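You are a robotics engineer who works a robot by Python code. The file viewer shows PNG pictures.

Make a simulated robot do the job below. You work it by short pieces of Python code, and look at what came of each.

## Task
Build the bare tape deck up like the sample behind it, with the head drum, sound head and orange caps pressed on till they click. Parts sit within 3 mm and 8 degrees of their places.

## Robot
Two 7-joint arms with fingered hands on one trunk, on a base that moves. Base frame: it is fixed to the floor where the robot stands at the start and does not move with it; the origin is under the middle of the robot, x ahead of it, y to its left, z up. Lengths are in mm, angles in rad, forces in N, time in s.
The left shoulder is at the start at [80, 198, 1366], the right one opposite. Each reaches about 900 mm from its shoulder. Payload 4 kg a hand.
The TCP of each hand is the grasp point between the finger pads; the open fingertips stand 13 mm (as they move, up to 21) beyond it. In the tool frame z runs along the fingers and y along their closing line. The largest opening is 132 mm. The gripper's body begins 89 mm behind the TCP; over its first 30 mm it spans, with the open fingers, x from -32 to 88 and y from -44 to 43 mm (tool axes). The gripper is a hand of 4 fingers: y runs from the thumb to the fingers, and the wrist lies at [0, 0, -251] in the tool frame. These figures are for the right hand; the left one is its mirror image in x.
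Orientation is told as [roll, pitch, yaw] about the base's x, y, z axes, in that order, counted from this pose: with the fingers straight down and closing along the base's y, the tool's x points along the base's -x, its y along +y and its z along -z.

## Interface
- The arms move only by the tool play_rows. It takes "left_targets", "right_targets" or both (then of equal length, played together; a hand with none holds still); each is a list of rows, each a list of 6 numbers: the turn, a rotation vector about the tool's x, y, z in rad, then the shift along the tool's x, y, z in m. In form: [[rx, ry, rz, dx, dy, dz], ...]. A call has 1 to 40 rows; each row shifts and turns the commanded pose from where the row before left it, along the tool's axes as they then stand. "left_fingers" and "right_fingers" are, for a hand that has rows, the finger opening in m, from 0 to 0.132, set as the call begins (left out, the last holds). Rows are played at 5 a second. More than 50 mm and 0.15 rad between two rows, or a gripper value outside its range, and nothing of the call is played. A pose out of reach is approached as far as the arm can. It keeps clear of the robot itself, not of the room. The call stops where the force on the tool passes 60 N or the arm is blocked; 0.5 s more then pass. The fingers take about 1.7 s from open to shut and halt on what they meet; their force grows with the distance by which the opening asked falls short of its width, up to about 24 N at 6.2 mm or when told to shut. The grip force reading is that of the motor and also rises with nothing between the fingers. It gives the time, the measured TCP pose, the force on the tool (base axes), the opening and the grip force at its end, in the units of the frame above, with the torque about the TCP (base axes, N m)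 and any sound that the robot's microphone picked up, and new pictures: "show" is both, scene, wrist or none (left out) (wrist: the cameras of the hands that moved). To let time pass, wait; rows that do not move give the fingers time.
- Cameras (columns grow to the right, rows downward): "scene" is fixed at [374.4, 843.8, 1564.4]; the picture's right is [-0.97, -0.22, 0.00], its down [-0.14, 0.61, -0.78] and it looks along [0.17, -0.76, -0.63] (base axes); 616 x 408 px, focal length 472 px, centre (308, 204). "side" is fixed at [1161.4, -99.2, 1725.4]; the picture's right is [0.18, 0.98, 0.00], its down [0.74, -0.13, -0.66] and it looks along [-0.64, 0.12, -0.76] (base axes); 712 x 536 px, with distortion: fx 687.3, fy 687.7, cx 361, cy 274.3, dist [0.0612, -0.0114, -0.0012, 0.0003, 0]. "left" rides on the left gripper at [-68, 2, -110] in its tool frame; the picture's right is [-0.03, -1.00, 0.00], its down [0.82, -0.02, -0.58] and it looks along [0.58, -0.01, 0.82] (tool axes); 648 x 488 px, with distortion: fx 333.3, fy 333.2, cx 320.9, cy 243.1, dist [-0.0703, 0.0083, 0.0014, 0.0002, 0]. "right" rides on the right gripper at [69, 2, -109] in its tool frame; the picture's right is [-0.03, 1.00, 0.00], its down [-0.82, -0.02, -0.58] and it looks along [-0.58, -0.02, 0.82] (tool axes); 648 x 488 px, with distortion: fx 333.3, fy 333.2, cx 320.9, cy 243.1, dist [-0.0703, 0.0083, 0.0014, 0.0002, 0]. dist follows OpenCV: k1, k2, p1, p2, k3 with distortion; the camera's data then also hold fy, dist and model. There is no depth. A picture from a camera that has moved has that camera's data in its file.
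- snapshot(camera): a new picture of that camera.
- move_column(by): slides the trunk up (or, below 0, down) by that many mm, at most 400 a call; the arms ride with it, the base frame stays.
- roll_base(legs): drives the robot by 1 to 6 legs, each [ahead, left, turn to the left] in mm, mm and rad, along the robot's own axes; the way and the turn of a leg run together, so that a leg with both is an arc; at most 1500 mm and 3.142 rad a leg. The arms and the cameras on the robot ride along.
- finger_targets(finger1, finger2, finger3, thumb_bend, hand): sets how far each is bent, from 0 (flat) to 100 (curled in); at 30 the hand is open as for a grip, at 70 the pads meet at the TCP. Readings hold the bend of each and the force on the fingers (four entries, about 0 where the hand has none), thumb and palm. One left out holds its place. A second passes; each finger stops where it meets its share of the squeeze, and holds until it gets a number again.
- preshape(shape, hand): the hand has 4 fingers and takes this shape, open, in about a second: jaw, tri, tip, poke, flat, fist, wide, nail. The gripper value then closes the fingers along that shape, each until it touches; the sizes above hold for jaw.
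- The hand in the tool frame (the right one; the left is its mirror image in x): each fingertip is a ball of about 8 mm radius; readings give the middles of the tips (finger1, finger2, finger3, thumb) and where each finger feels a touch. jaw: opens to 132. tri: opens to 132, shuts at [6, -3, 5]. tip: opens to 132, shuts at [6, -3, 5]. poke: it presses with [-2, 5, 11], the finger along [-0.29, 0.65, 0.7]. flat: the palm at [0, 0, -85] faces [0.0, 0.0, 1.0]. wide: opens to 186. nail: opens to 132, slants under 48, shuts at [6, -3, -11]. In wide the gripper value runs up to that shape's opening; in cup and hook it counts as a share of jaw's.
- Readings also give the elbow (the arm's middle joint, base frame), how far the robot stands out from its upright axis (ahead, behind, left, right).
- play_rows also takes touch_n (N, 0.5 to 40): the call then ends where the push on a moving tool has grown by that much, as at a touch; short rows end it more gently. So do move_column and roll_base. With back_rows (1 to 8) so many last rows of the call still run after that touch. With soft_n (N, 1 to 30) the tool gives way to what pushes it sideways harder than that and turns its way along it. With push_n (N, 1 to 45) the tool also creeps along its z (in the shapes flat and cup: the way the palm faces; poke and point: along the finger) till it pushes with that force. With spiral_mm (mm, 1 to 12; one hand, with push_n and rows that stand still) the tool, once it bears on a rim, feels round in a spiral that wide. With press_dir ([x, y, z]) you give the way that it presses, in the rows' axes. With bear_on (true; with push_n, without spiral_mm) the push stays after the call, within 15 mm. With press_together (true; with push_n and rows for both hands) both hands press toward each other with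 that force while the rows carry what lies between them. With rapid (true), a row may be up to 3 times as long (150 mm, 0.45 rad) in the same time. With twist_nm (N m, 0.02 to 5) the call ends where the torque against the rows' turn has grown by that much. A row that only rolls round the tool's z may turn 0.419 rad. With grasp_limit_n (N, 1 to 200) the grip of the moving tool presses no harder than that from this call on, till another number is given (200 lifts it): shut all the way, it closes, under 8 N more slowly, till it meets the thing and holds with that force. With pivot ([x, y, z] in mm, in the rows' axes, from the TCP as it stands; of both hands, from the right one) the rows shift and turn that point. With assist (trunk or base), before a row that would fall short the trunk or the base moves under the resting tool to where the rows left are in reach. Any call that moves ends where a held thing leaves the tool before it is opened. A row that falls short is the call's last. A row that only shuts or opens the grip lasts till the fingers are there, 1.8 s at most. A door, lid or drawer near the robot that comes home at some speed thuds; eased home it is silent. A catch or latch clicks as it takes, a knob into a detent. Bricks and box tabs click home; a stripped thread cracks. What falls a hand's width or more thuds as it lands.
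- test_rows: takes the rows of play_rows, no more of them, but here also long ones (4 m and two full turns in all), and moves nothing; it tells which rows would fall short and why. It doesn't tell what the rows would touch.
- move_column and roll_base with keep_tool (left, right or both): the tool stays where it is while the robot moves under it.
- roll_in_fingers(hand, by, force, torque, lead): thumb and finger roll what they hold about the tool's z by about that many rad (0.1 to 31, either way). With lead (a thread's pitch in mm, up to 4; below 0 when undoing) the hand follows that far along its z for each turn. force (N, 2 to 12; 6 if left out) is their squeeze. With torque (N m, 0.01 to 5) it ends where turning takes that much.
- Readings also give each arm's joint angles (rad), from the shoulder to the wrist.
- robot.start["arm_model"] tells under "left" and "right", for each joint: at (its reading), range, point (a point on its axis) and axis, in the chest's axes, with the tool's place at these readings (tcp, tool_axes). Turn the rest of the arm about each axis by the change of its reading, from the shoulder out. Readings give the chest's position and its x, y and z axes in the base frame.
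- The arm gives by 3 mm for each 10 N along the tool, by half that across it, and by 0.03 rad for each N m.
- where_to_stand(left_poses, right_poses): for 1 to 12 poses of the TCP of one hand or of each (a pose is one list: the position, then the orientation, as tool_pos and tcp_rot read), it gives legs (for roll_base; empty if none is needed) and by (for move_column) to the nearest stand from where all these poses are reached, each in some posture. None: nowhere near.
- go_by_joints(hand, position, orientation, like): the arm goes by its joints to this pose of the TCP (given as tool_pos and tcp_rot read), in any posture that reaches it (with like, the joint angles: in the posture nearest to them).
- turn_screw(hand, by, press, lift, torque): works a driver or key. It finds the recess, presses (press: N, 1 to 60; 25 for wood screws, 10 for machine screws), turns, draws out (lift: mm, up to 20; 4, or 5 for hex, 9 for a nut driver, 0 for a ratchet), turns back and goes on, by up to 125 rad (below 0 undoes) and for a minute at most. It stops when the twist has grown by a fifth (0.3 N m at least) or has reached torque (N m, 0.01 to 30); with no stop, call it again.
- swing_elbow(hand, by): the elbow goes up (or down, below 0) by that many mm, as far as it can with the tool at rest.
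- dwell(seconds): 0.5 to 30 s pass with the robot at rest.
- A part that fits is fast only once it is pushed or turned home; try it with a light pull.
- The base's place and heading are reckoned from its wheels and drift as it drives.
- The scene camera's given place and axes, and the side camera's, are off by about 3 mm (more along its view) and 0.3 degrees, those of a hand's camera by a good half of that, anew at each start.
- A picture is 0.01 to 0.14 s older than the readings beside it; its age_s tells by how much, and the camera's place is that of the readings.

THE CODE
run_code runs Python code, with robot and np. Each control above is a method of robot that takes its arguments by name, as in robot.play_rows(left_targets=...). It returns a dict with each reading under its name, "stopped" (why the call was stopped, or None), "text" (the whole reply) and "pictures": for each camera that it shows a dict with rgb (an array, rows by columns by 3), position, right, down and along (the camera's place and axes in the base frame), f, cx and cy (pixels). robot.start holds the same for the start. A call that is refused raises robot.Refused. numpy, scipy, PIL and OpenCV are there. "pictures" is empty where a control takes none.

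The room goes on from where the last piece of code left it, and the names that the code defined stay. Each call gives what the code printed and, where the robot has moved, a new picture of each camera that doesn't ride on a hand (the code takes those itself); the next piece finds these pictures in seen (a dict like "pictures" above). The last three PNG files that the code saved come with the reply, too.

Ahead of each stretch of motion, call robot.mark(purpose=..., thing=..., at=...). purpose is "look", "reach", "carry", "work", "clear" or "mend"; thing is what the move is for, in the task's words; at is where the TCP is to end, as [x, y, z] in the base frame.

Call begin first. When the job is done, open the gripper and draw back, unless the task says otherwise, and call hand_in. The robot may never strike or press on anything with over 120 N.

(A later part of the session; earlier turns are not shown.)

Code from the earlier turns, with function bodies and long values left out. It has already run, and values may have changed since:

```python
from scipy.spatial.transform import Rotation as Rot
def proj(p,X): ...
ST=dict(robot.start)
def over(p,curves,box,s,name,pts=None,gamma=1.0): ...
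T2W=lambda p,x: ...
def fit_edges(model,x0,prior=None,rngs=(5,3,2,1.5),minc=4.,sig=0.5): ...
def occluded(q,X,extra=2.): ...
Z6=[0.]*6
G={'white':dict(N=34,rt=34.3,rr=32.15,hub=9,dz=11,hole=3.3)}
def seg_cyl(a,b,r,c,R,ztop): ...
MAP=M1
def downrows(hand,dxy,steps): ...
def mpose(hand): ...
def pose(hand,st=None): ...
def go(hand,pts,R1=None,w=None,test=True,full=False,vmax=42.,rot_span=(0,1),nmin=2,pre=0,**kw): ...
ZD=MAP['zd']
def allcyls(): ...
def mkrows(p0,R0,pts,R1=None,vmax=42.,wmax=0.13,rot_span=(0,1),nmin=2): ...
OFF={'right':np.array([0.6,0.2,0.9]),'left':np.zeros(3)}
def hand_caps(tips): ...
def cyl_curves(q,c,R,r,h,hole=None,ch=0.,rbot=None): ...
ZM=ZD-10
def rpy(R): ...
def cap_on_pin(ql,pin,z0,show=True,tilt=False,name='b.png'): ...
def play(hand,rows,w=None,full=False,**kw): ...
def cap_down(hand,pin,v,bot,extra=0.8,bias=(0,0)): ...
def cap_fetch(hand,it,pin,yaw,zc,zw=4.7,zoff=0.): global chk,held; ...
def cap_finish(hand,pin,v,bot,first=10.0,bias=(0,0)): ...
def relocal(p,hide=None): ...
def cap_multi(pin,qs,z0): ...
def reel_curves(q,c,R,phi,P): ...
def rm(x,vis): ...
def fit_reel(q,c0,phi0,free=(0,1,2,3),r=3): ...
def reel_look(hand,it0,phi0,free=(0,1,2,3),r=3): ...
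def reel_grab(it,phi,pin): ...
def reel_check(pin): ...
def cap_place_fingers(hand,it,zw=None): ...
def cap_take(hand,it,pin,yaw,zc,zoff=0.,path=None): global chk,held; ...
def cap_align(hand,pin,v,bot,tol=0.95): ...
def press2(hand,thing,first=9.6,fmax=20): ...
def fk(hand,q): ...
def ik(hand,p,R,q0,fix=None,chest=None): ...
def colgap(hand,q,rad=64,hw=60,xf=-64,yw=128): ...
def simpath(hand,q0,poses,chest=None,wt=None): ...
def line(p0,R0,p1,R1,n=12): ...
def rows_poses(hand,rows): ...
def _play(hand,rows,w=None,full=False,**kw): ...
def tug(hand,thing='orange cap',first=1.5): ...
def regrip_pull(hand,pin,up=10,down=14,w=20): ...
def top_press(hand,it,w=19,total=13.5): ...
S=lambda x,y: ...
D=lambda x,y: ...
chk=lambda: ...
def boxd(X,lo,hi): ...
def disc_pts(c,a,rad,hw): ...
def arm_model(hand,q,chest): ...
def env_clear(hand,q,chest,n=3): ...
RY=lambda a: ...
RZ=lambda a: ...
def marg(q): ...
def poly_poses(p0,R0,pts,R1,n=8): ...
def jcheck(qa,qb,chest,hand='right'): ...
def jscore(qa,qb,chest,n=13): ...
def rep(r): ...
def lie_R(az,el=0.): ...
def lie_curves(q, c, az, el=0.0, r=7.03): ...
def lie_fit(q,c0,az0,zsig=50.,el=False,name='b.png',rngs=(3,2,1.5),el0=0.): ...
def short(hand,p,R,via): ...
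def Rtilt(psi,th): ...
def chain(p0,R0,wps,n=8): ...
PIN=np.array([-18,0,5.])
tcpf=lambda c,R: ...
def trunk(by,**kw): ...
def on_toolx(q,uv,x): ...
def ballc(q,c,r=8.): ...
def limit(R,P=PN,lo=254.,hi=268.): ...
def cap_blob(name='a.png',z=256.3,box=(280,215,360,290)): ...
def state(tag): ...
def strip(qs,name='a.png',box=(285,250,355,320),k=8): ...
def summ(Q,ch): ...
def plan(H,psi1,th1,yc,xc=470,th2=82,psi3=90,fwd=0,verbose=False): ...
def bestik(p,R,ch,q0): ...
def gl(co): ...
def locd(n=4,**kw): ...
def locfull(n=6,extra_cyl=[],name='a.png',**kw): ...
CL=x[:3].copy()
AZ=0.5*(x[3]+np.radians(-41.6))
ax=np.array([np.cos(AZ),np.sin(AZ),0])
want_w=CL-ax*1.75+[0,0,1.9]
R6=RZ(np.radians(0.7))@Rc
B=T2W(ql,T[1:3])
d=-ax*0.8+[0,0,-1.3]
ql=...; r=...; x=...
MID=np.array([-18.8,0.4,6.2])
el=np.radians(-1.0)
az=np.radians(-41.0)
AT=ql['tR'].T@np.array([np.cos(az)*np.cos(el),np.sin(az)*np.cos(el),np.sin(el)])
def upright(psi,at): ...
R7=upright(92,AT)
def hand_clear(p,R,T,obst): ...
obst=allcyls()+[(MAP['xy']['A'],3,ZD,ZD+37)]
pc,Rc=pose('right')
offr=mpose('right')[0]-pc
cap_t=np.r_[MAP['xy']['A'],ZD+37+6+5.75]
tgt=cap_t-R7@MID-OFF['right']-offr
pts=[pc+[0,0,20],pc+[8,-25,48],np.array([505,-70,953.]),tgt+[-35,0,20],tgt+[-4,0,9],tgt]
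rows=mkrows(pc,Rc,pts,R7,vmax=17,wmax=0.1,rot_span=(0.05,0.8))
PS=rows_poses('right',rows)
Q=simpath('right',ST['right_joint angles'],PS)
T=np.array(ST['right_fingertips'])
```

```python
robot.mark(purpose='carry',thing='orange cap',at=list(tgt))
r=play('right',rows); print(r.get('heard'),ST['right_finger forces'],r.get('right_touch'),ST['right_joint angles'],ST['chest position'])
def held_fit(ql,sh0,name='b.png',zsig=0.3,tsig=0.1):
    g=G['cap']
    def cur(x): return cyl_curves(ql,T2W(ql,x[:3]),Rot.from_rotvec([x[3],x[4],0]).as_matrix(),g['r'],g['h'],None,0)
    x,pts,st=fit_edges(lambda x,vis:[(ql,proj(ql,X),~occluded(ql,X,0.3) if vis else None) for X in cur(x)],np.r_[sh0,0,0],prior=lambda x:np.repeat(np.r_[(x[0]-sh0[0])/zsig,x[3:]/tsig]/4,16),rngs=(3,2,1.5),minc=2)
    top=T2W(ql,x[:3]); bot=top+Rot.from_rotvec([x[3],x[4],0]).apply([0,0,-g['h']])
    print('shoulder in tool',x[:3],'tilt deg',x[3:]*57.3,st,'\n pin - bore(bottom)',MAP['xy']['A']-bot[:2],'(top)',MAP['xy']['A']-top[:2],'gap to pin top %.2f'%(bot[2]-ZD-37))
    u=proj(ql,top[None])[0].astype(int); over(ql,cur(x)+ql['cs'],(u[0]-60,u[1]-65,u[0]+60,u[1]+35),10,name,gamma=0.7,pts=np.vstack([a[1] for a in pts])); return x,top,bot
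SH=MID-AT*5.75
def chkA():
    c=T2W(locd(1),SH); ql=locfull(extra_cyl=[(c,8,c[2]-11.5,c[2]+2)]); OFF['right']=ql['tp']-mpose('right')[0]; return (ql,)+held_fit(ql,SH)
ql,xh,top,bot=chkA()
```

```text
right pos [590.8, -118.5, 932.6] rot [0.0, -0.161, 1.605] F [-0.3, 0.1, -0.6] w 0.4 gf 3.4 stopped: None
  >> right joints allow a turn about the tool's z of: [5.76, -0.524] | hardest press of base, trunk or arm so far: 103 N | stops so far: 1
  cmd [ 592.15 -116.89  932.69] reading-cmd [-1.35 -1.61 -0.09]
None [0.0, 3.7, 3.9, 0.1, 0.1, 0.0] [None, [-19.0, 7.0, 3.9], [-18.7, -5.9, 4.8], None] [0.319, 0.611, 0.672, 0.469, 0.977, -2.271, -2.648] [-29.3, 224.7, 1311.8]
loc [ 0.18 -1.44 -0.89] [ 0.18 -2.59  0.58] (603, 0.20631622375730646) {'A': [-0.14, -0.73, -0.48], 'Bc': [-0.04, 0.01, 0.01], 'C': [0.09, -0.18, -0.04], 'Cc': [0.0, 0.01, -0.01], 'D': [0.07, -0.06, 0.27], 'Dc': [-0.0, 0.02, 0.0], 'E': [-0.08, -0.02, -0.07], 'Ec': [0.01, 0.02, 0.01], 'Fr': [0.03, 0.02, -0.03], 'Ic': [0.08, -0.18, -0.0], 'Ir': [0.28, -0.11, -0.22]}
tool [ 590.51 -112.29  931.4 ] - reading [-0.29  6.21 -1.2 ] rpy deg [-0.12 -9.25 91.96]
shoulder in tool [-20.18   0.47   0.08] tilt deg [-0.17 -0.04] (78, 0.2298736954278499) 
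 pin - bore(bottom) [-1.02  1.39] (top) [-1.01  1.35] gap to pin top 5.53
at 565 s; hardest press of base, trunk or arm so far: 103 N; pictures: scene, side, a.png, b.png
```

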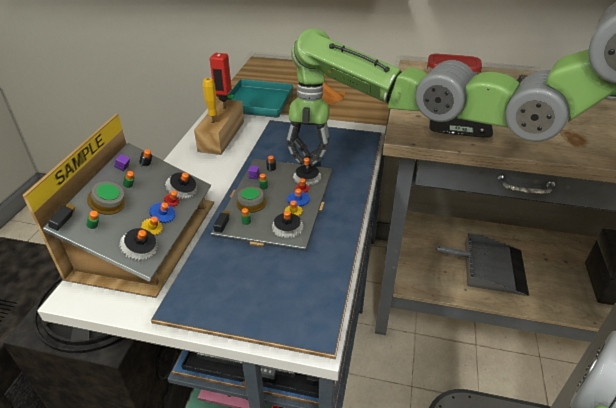

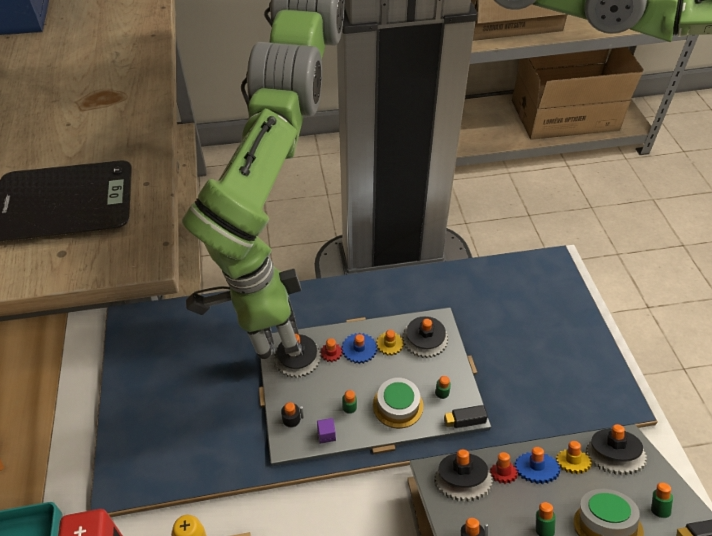

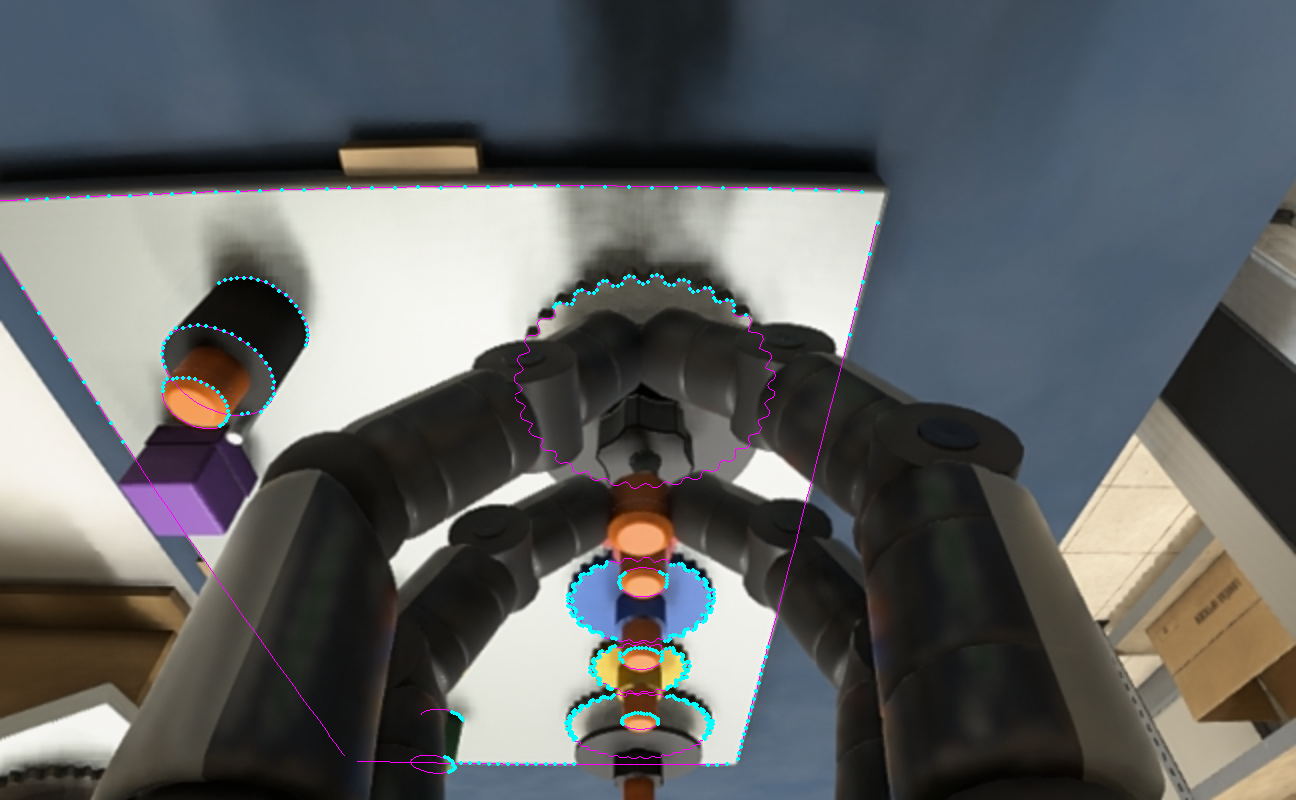

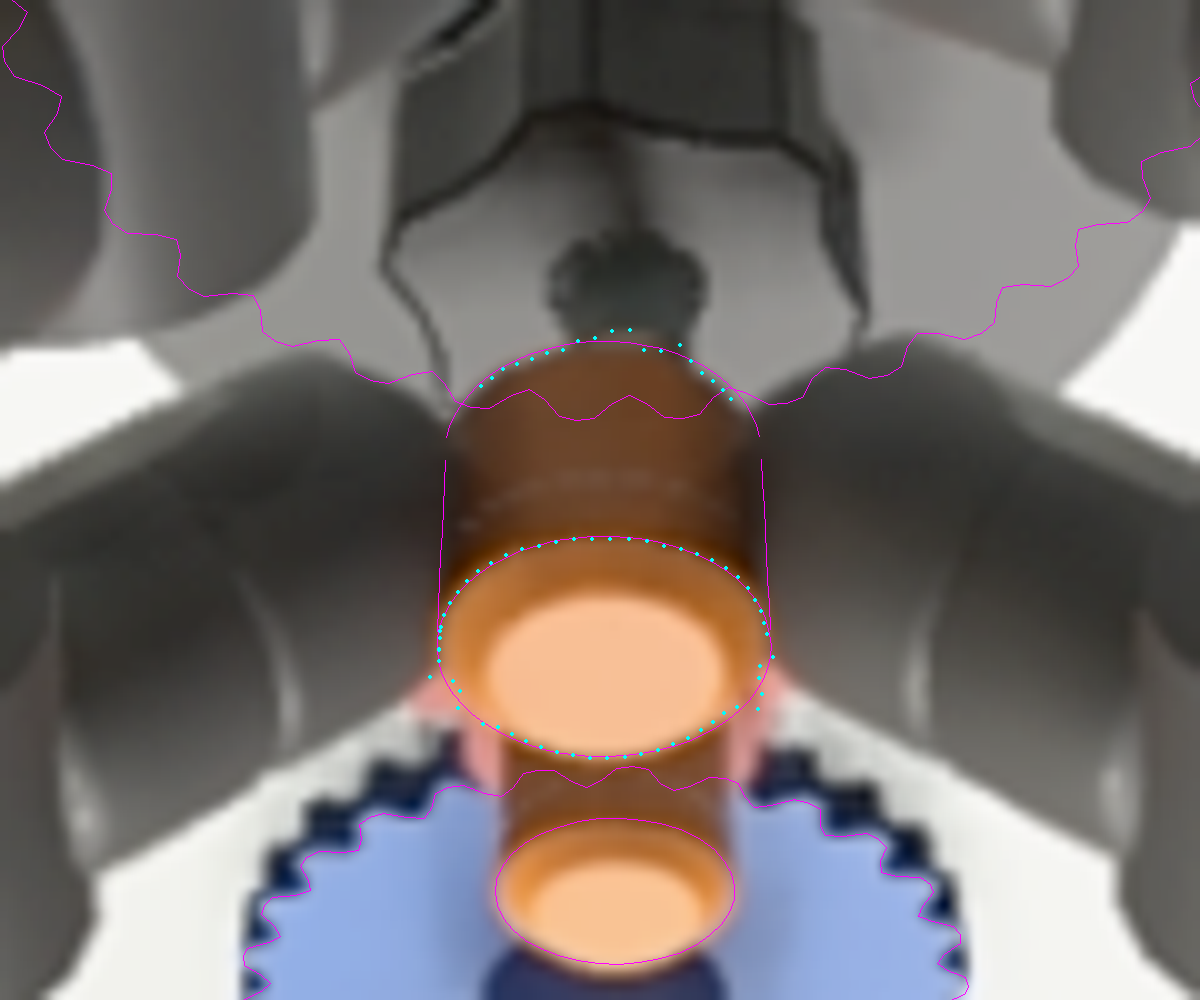

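```python
u=proj(ql,top[None])[0].astype(int); print('hub hole predicted at zoom',(proj(ql,np.r_[MAP['xy']['A'],ZD+30.2][None])[0]+0.5-[u[0]-60,u[1]-65])*10)
e=MAP['xy']['A']-(0.7*bot[:2]+0.3*top[:2]); pc=pose('right')[0]
robot.mark(purpose='carry',thing='orange cap',at=list(pc+[e[0],e[1],-3.3]))
go('right',[pc+[e[0]*0.75,e[1]*0.75,-3.3]],nmin=2,test=False)
ql,xh,top,bot=chkA()
u=proj(ql,top[None])[0].astype(int); print('hub hole predicted at zoom',(proj(ql,np.r_[MAP['xy']['A'],ZD+30.2][None])[0]+0.5-[u[0]-60,u[1]-65])*10)
```

```text
hub hole predicted at zoom [629.19 297.02]
right pos [589.8, -117.3, 928.2] rot [0.0, -0.161, 1.605] F [-0.1, -0.7, -0.6] w 0.4 gf 3.4 stopped: None
  >> right joints allow a turn about the tool's z of: [5.76, -0.524] | hardest press of base, trunk or arm so far: 103 N | stops so far: 1
  cmd [ 591.39 -115.86  929.39] reading-cmd [-1.59 -1.44 -1.19]
loc [-0.18 -1.44  0.72] [ 0.53 -2.07  0.85] (608, 0.21767758009194704) {'A': [-0.1, -0.76, -0.1], 'Bc': [-0.05, 0.05, 0.01], 'C': [0.08, -0.22, 0.11], 'Cc': [-0.03, 0.03, -0.04], 'D': [0.07, -0.03, -0.09], 'Dc': [0.01, 0.03, 0.01], 'E': [-0.08, -0.05, 0.14], 'Ec': [0.01, 0.01, 0.01], 'Fr': [0.03, 0.02, -0.04], 'Ic': [0.06, -0.17, -0.0], 'Ir': [0.24, -0.11, -0.19]}
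tool [ 590.   -111.56  928.43] - reading [0.2  5.74 0.23] rpy deg [-0.16 -9.27 91.95]
shoulder in tool [-20.57   0.44   0.56] tilt deg [ 0.22 -0.31] (75, 0.20754751821486292) 
 pin - bore(bottom) [-0.58  0.11] (top) [-0.51  0.16] gap to pin top 2.15
hub hole predicted at zoom [619.17 328.18]
at 566 s; hardest press of base, trunk or arm so far: 103 N; pictures: scene, side, a.png, b.png
```

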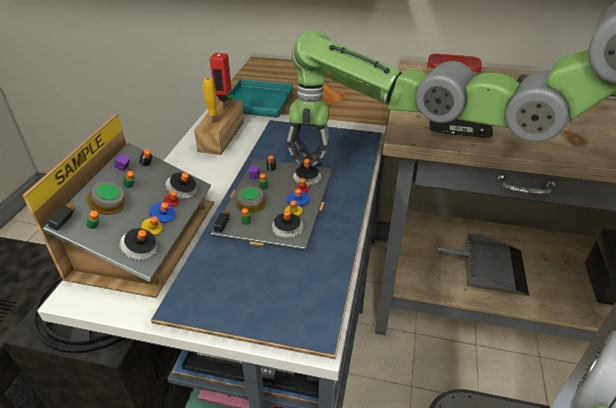

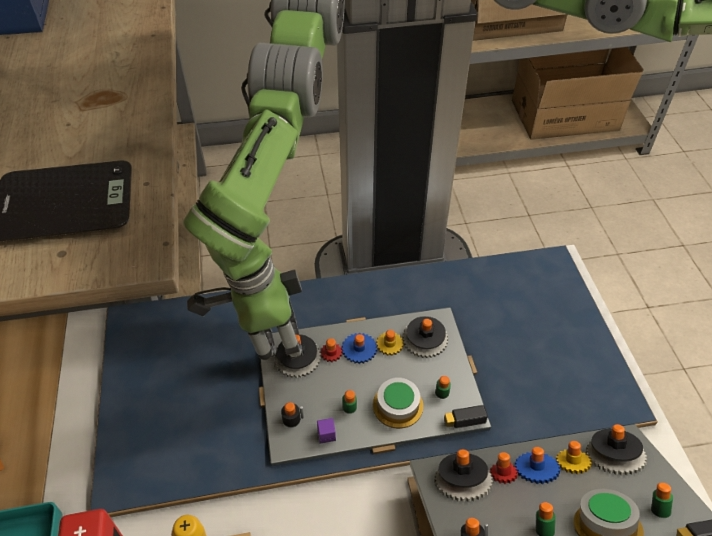

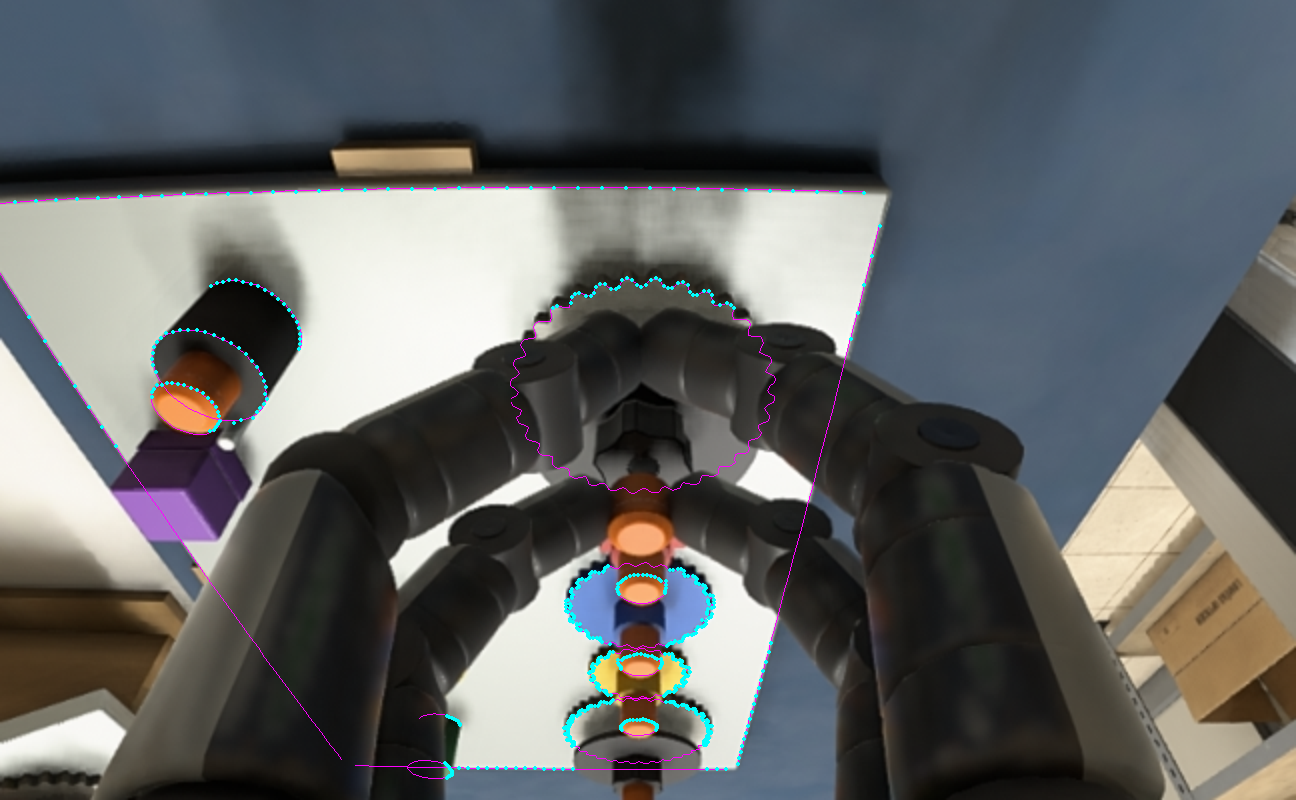

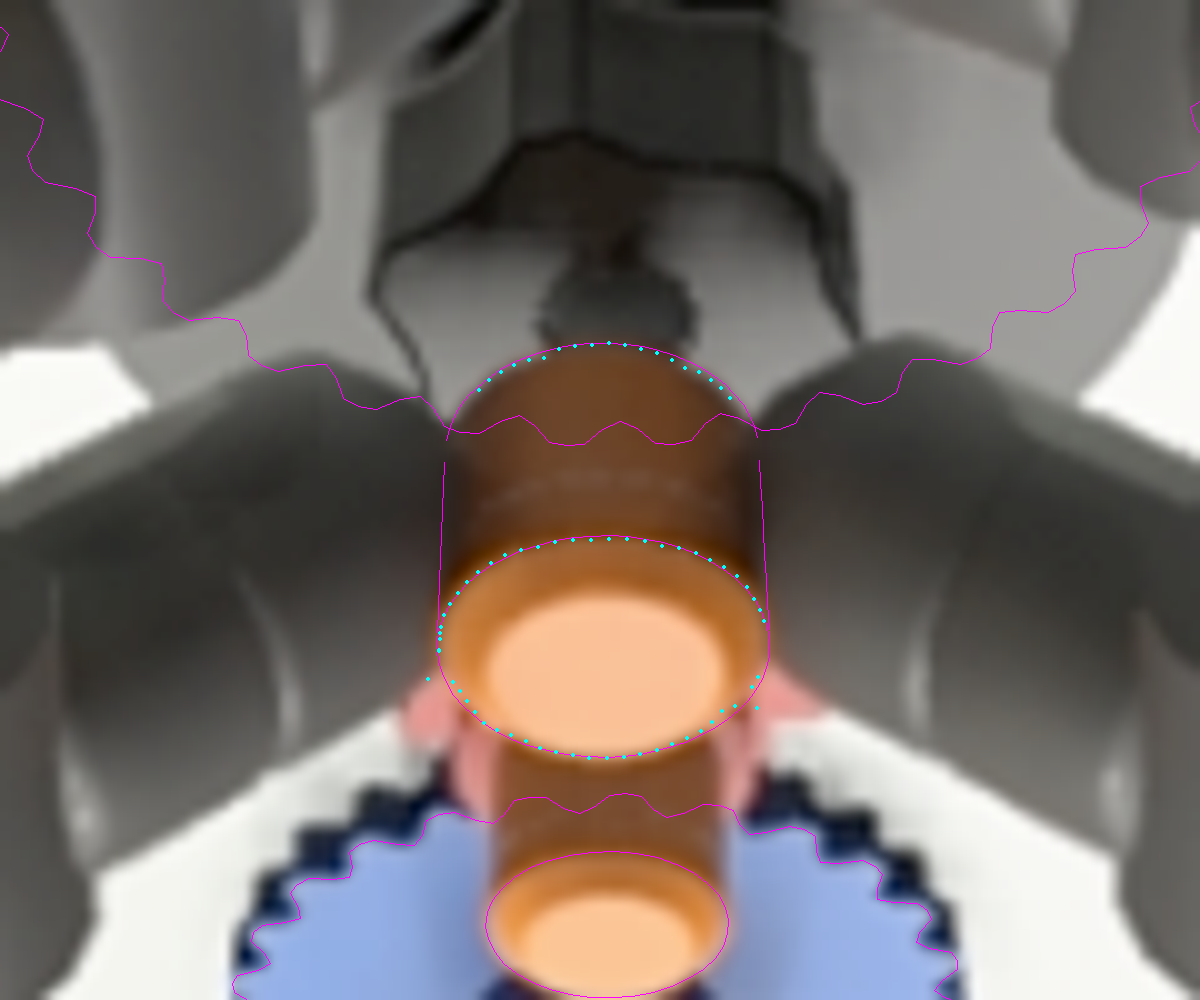

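```python
r=cap_down('right','A',top,bot,extra=0.5,bias=(0,0.1))
ql,xh,top,bot=chkA(); print('bottom over deck',bot[2]-ZD, ST['right_contact_force'])
```

```text
right pos [590.9, -117.6, 921.4] rot [-0.001, -0.161, 1.605] F [-1.1, 1.1, 2.3] w 0.4 gf 3.7 stopped: None
  >> right joints allow a turn about the tool's z of: [5.76, -0.349] | hardest press of base, trunk or arm so far: 103 N | stops so far: 1
  cmd [ 591.   -115.7   920.74] reading-cmd [-0.1  -1.9   0.66]
[0.0, 6.3, 3.9, 0.0, 0.0, 0.0] [None, [-17.9, 8.0, 6.6], [-19.0, -5.6, 5.5], None] None
loc [-1.32 -0.42 -1.27] [ 2.26 -2.7   0.36] (558, 0.1986823109679776) {'Bc': [-0.06, 0.05, 0.0], 'C': [0.05, -0.25, -0.11], 'Cc': [-0.02, 0.03, 0.01], 'D': [0.08, -0.06, -0.08], 'Dc': [-0.01, 0.03, 0.03], 'E': [-0.09, -0.05, 0.01], 'Ec': [-0.0, 0.02, 0.01], 'Fr': [0.01, 0.01, -0.05], 'Ic': [0.05, -0.21, -0.0], 'Ir': [0.27, -0.13, -0.18]}
tool [ 589.65 -111.8   921.15] - reading [-1.25  5.8  -0.25] rpy deg [-0.19 -9.28 91.96]
shoulder in tool [-20.36   0.6    0.08] tilt deg [ 0.47 -0.4 ] (74, 0.19286146405745444) 
 pin - bore(bottom) [-0.09  0.6 ] (top) [-0.01  0.7 ] gap to pin top -4.69
bottom over deck 32.314552412300145 [-1.1, 1.1, 2.3]
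at 567 s; hardest press of base, trunk or arm so far: 103 N; pictures: scene, side, a.png, b.png
```

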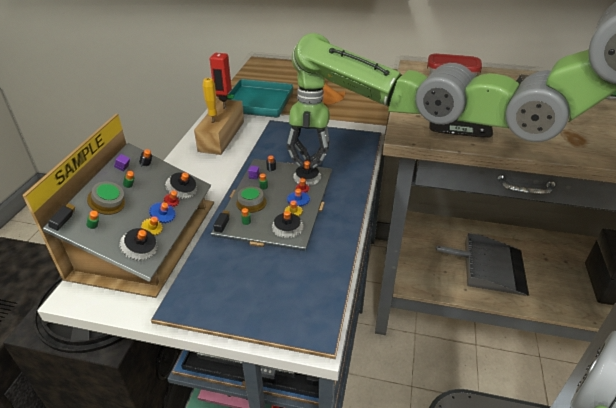

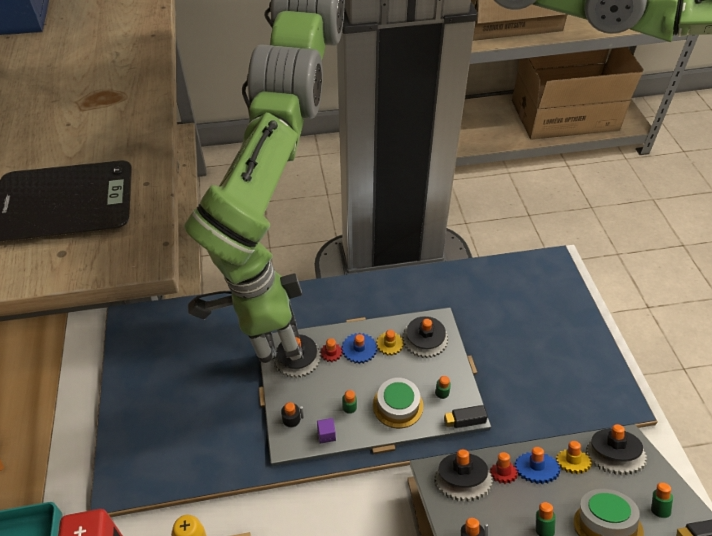

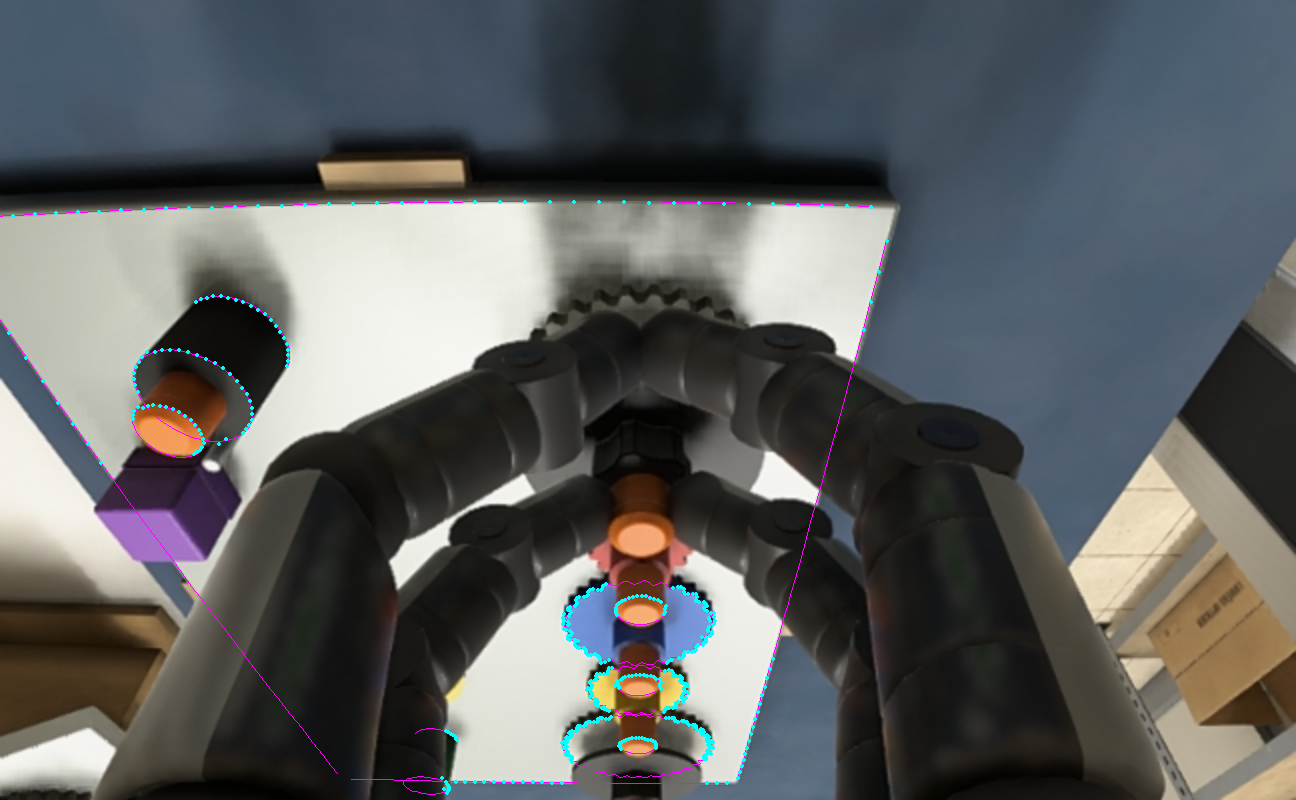

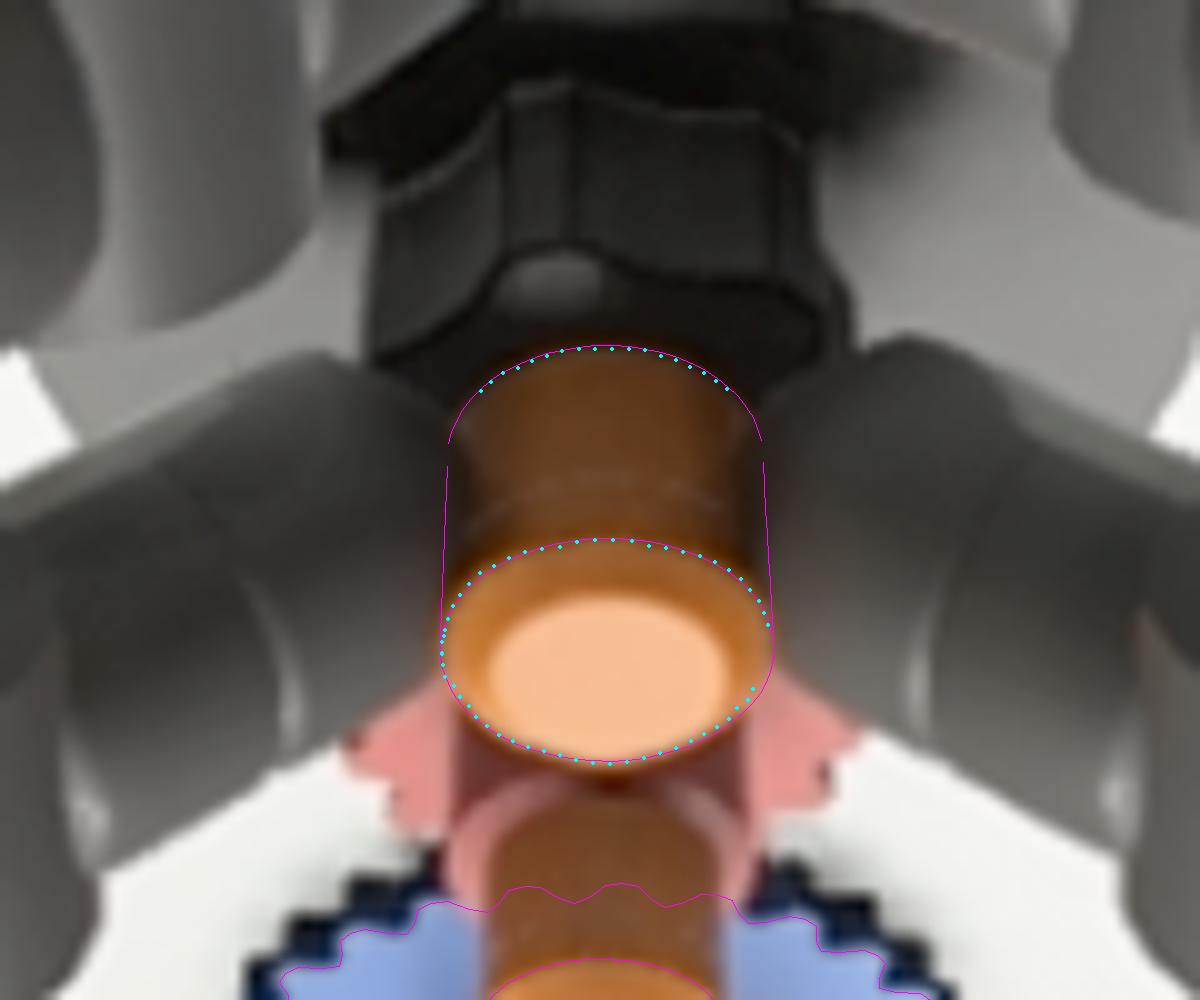

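```python
B=T2W(ql,PIN); up=16.5-(B[2]-top[2]); e=MAP['xy']['A']+[0,-0.3]-B[:2]; print(up,e)
robot.mark(purpose='reach',thing='orange cap',at=list(mpose('right')[0]+[e[0],e[1],up]))
Rc=pose('right')[1]; W=lambda v:[0,0,0,*(Rc.T@np.array(v,float)/1000)]
rows=[W([0,0,0.6]),Z6]+[W([e[0]*0.8*g,e[1]*0.8*g,(up-0.6)*f]) for f,g in ((0.27,0.0),(0.42,0.4),(0.31,0.6))]
r=play('right',rows,w=20,grasp_limit_n=200); print(r.get('heard'),ST['right_finger forces'])
def viewA(zs=43.,**kw):
    c=np.r_[MAP['xy']['A'],ZD+zs]; ql=locfull(extra_cyl=[(c,8,c[2]-11.5,c[2]+2)]); OFF['right']=ql['tp']-mpose('right')[0]
    x=cap_on_pin(ql,'A',ZD+zs,**kw); sh=np.r_[MAP['xy']['A']+x[1:3],x[0]]; B=T2W(ql,PIN); print('pinch point - shoulder',B-sh); return ql,sh,B
ql,sh,B=viewA(43.5)
```

```text
21.73170590027064 [-0.68  1.91]
right pos [589.0, -114.2, 941.2] rot [-0.001, -0.161, 1.605] F [-0.8, 0.4, -0.4] w 19.7 gf 0.1 stopped: None
  >> right joints allow a turn about the tool's z of: [5.76, -0.524] | hardest press of base, trunk or arm so far: 103 N | stops so far: 1
  cmd [ 590.46 -114.17  942.47] reading-cmd [-1.46 -0.03 -1.27]
None [0.0, 0.0, 0.1, 0.0, 0.0, 0.0]
loc [ 0.23 -1.72 -1.09] [ 1.28 -2.4   0.55] (601, 0.21388915473648182) {'A': [-0.15, -0.78, 0.18], 'Bc': [-0.02, 0.04, -0.0], 'C': [0.03, -0.14, 0.06], 'Cc': [0.02, 0.03, -0.02], 'D': [0.11, -0.06, -0.01], 'Dc': [0.02, 0.03, 0.01], 'E': [-0.04, -0.06, -0.11], 'Ec': [-0.0, 0.02, 0.01], 'Fc': [0.03, -0.01, -0.0], 'Fr': [-0.05, -0.01, 0.0], 'Ic': [0.07, -0.15, -0.0], 'Ir': [0.27, -0.1, -0.13]}
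tool [ 588.   -110.25  940.78] - reading [-1.    3.95 -0.42] rpy deg [-0.22 -9.22 91.96]
cap shoulder over deck 42.83 bottom 31.33 dxy [0.03 0.06] tilt [-0.7   0.17] (104, 0.17182151338651427) in tool [-16.21  -0.96  20.28]
pinch point - shoulder [-0.99 -0.72 15.37]
at 569 s; hardest press of base, trunk or arm so far: 103 N; pictures: scene, side, a.png, b.png
```

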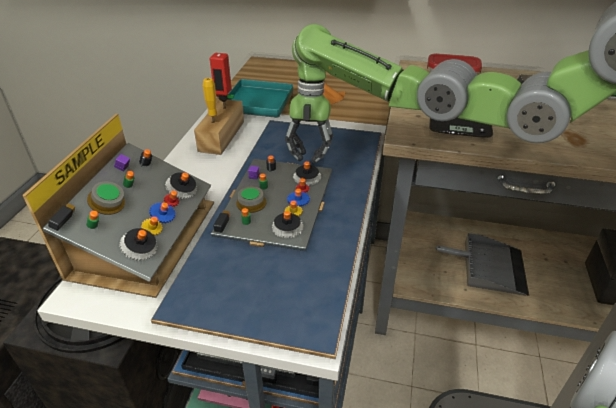

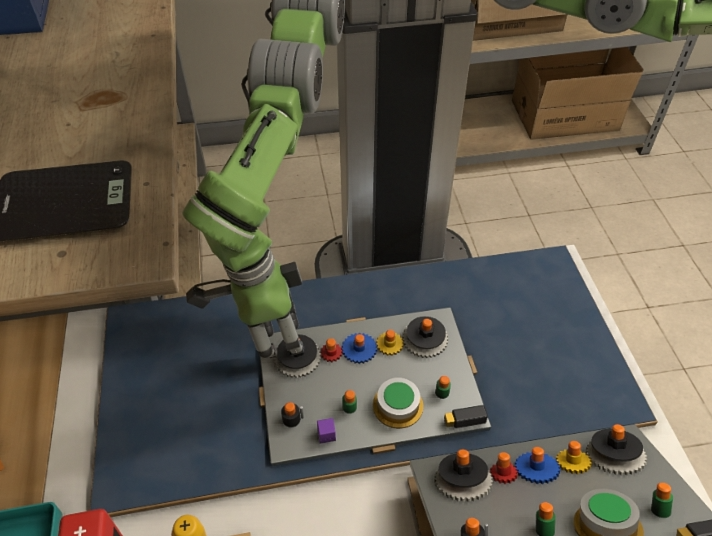

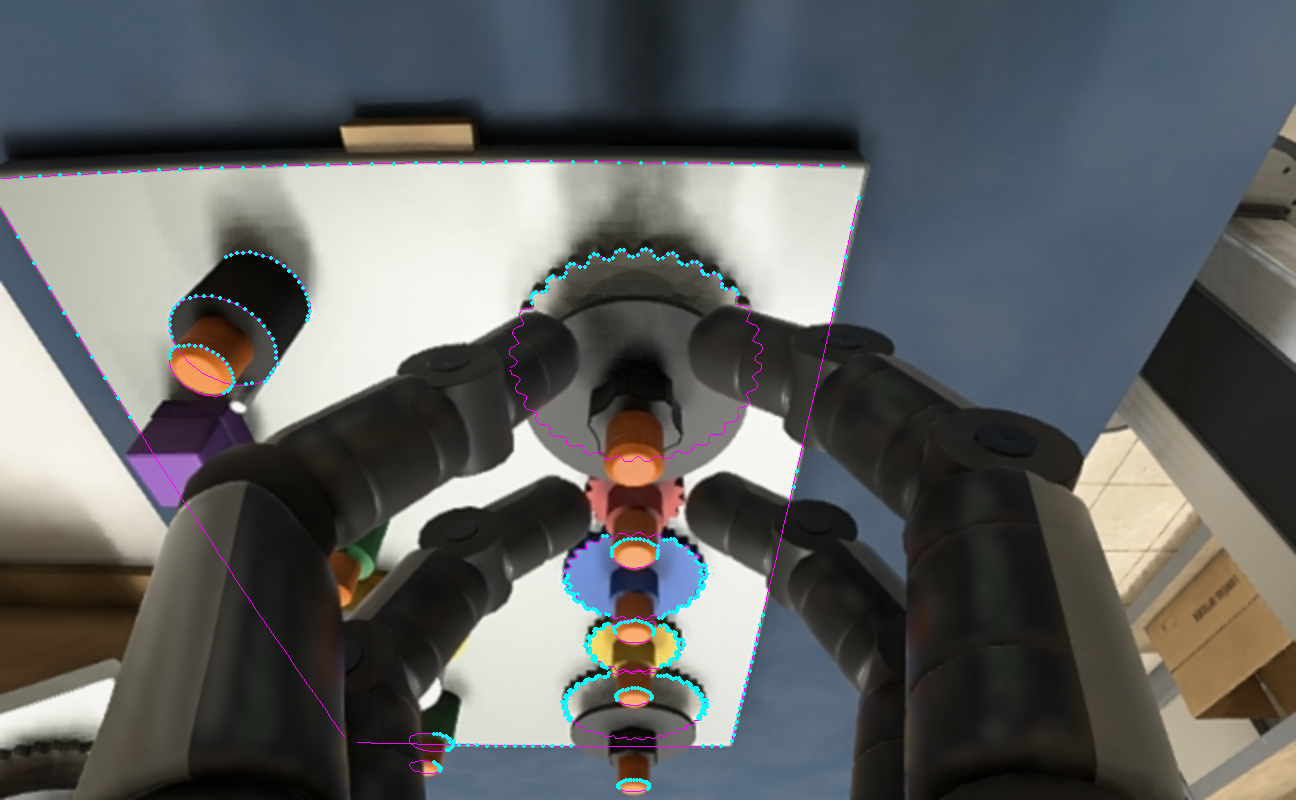

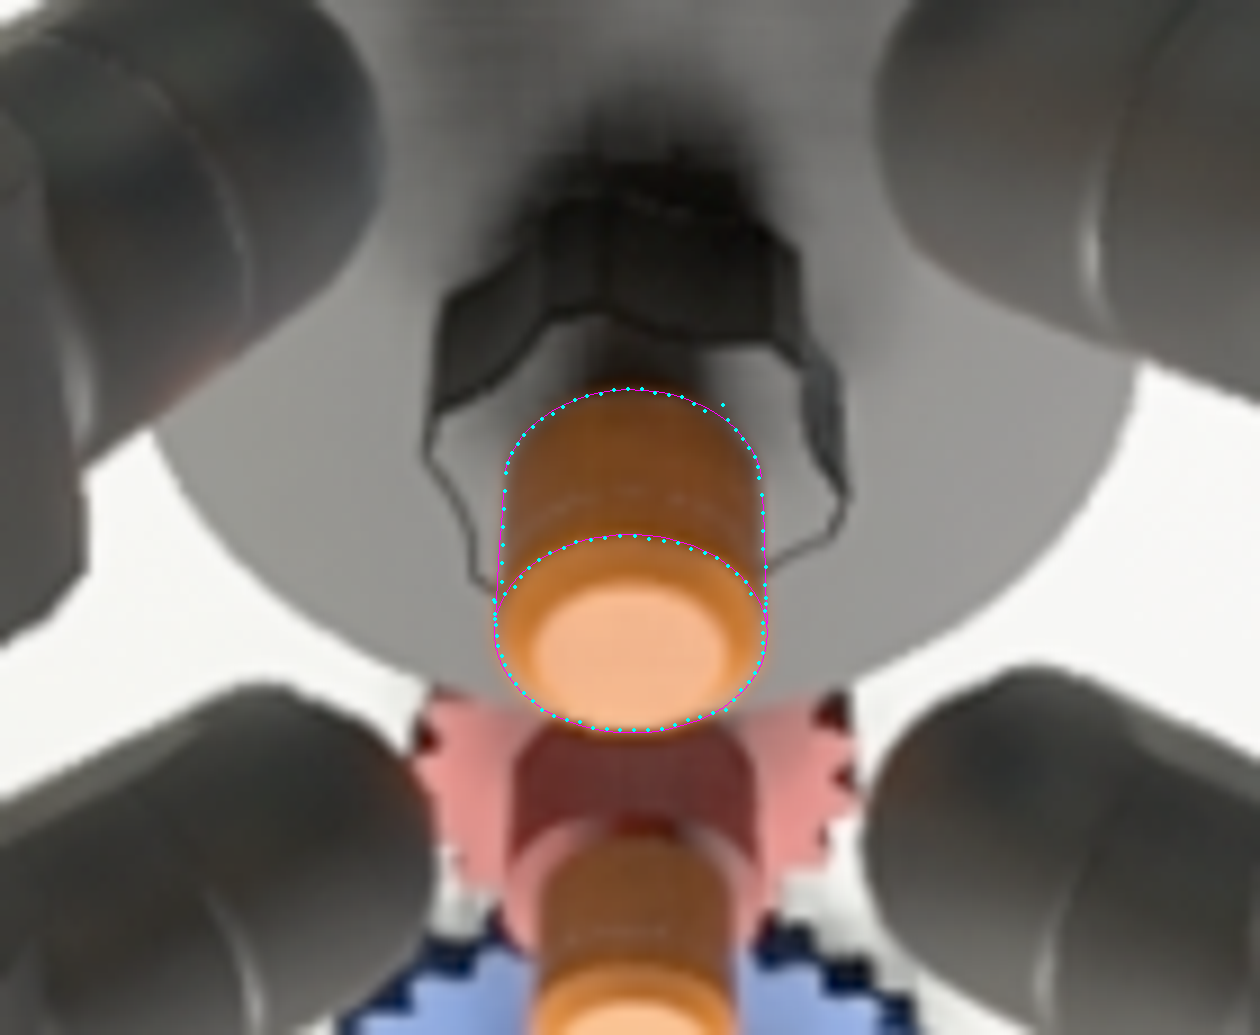

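```python
e=(sh-B)[:2]; tot=13.5+(B[2]-sh[2]+5)-21.9
robot.mark(purpose='work',thing='orange cap',at=list(mpose('right')[0]+[0,0,-7]))
rows=[Z6,Z6,W([e[0]*0.8,e[1]*0.8,-1.5])]+[W([0,0,-(tot-1.5)/6])]*6+[Z6]
r=play('right',rows,w=0); print(ST['right_finger forces'],r.get('right_touch'),r.get('heard'),ST['right_fingertips'])
ql=locfull(extra_cyl=[(sh,8,sh[2]-11.5,sh[2]+2)]); print('pinch point - shoulder',T2W(ql,PIN)-sh)
```

```text
right pos [589.8, -114.6, 935.4] rot [-0.005, -0.163, 1.603] F [-0.9, -1.1, 9.2] w 0.0 gf 23.7 stopped: None
  >> right joints allow a turn about the tool's z of: [5.76, -0.524] | heard: snap | hardest press of base, trunk or arm so far: 103 N | stops so far: 1
  cmd [ 591.25 -113.6   930.5 ] reading-cmd [-1.45 -1.    4.9 ]
[0.0, 0.0, 0.1, 0.0, 0.0, 0.0] None snap [[17.1, 4.2, 4.9], [-18.4, 4.6, 4.4], [-18.7, -4.6, 4.4], [17.5, -4.3, 4.0]]
loc [ 0.14  0.66 -0.36] [ 1.58 -1.94  2.06] (517, 0.19947541495245888) {'A': [-0.19, -0.76, -0.0], 'C': [0.05, -0.05, -0.4], 'Cc': [-0.02, -0.0, -0.03], 'D': [0.08, -0.06, 0.07], 'Dc': [0.02, 0.03, 0.0], 'E': [-0.08, -0.05, 0.11], 'Ec': [-0.0, 0.02, 0.01], 'Fr': [0.0, -0.0, -0.0], 'Ic': [0.08, -0.18, -0.0], 'Ir': [0.28, -0.11, -0.19]}
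tool [ 589.58 -109.65  935.39] - reading [-0.22  4.95 -0.01] rpy deg [-0.48 -9.39 92.01]
pinch point - shoulder [ 0.59 -0.11 10.03]
at 572 s; hardest press of base, trunk or arm so far: 103 N; pictures: scene, side, a.png
```

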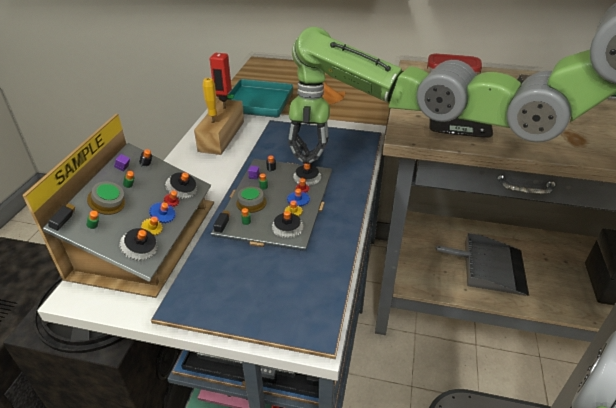

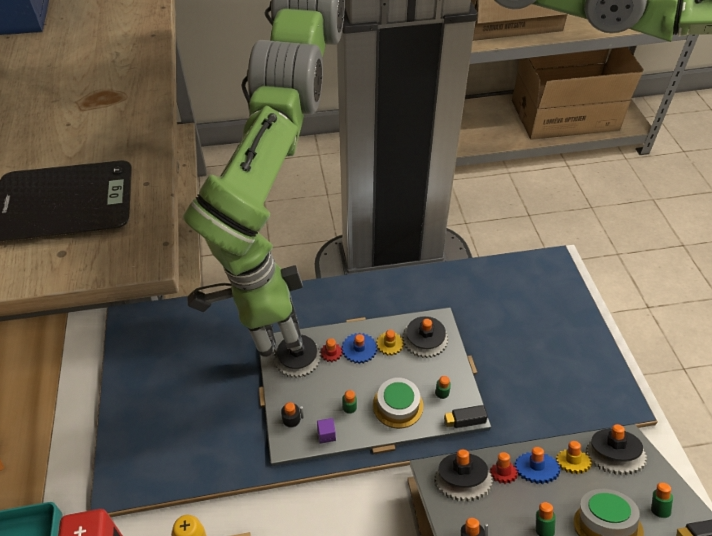

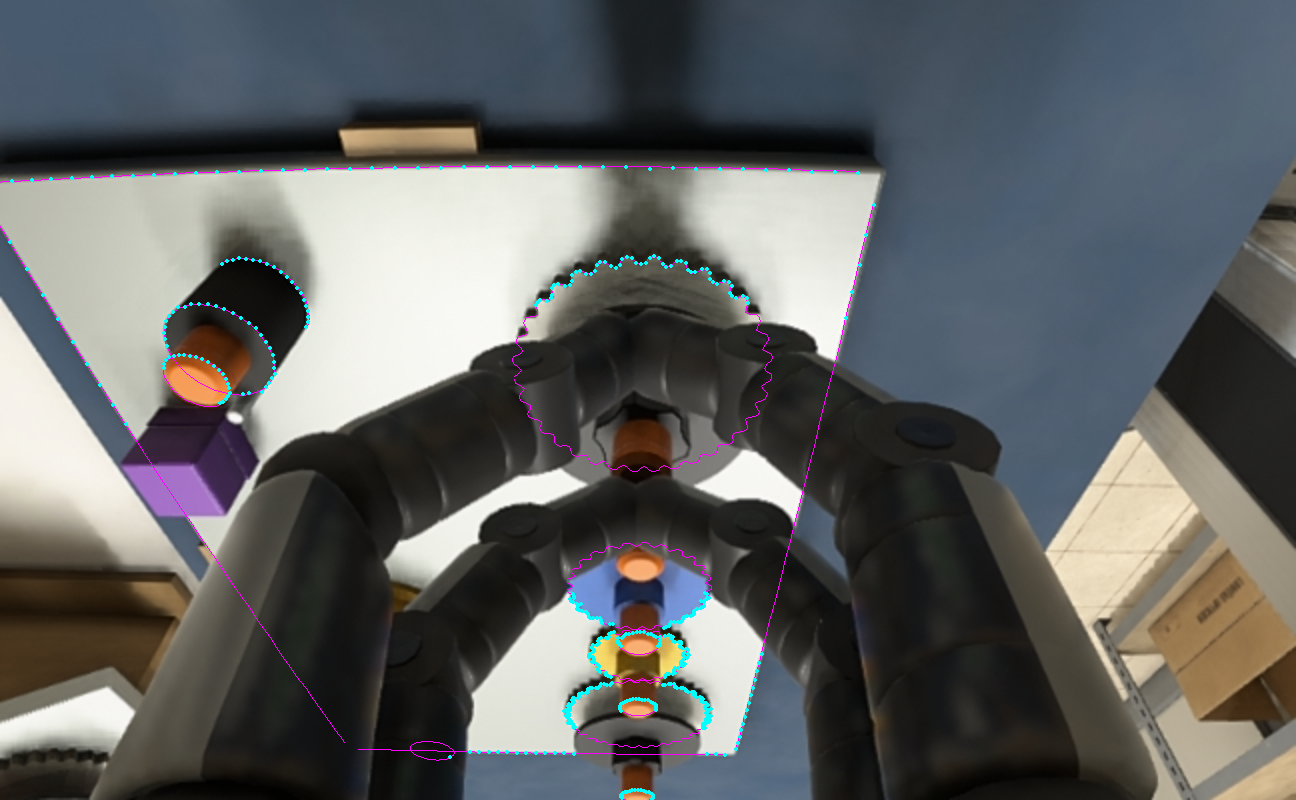

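```python
robot.mark(purpose='reach',thing='orange cap',at=list(pose('right')[0]+[0,0,-5.5]))
play('right',downrows('right',[0,0],[-4.5,-4.5]))
r=play('right',[Z6]+downrows('right',[0,0],list(14.5*np.array([0.2,0.33,0.3,0.17]))),w=20); print(ST['right_finger forces'],r.get('right_touch'),r.get('heard'))
ql,sh,B=viewA(42.2)
```

```text
right pos [590.4, -116.1, 940.8] rot [-0.001, -0.16, 1.603] F [-0.3, 0.0, -0.3] w 0.0 gf 23.9 stopped: None
  >> right joints allow a turn about the tool's z of: [5.76, -0.524] | hardest press of base, trunk or arm so far: 103 N | stops so far: 1
  cmd [ 591.25 -113.6   939.5 ] reading-cmd [-0.85 -2.5   1.3 ]
right pos [589.2, -115.0, 924.9] rot [0.0, -0.16, 1.603] F [0.0, 0.5, 0.2] w 20.2 gf 0.1 stopped: None
  >> right joints allow a turn about the tool's z of: [5.76, -0.524] | hardest press of base, trunk or arm so far: 103 N | stops so far: 1
  cmd [ 591.25 -113.6   925.  ] reading-cmd [-2.05 -1.4  -0.1 ]
[0.0, 0.0, 0.1, 0.0, 0.0, 0.1] None None
loc [ 0.39  0.58 -0.26] [ 1.28 -2.51  1.88] (619, 0.21141427898697174) {'A': [-0.05, -0.71, -0.34], 'B': [0.03, -0.04, 0.29], 'Bc': [-0.06, 0.08, 0.0], 'C': [0.05, -0.2, 0.32], 'Cc': [-0.01, 0.02, -0.02], 'D': [0.06, -0.09, 0.14], 'Dc': [0.01, 0.03, 0.01], 'E': [-0.09, -0.04, 0.02], 'Ec': [0.01, 0.02, 0.02], 'Fc': [0.03, -0.01, -0.0], 'Fr': [0.03, 0.02, -0.06], 'Ic': [0.06, -0.17, -0.0], 'Ir': [0.24, -0.11, -0.19]}
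tool [ 588.96 -109.33  924.56] - reading [-0.24  5.67 -0.34] rpy deg [-0.17 -9.26 91.93]
cap shoulder over deck 41.64 bottom 30.14 dxy [-0.31  0.07] tilt [-0.3   0.26] (104, 0.1925625330760563) in tool [-17.77   0.32   5.31]
pinch point - shoulder [0.32 0.19 0.34]
at 575 s; hardest press of base, trunk or arm so far: 103 N; pictures: scene, side, a.png, b.png
```

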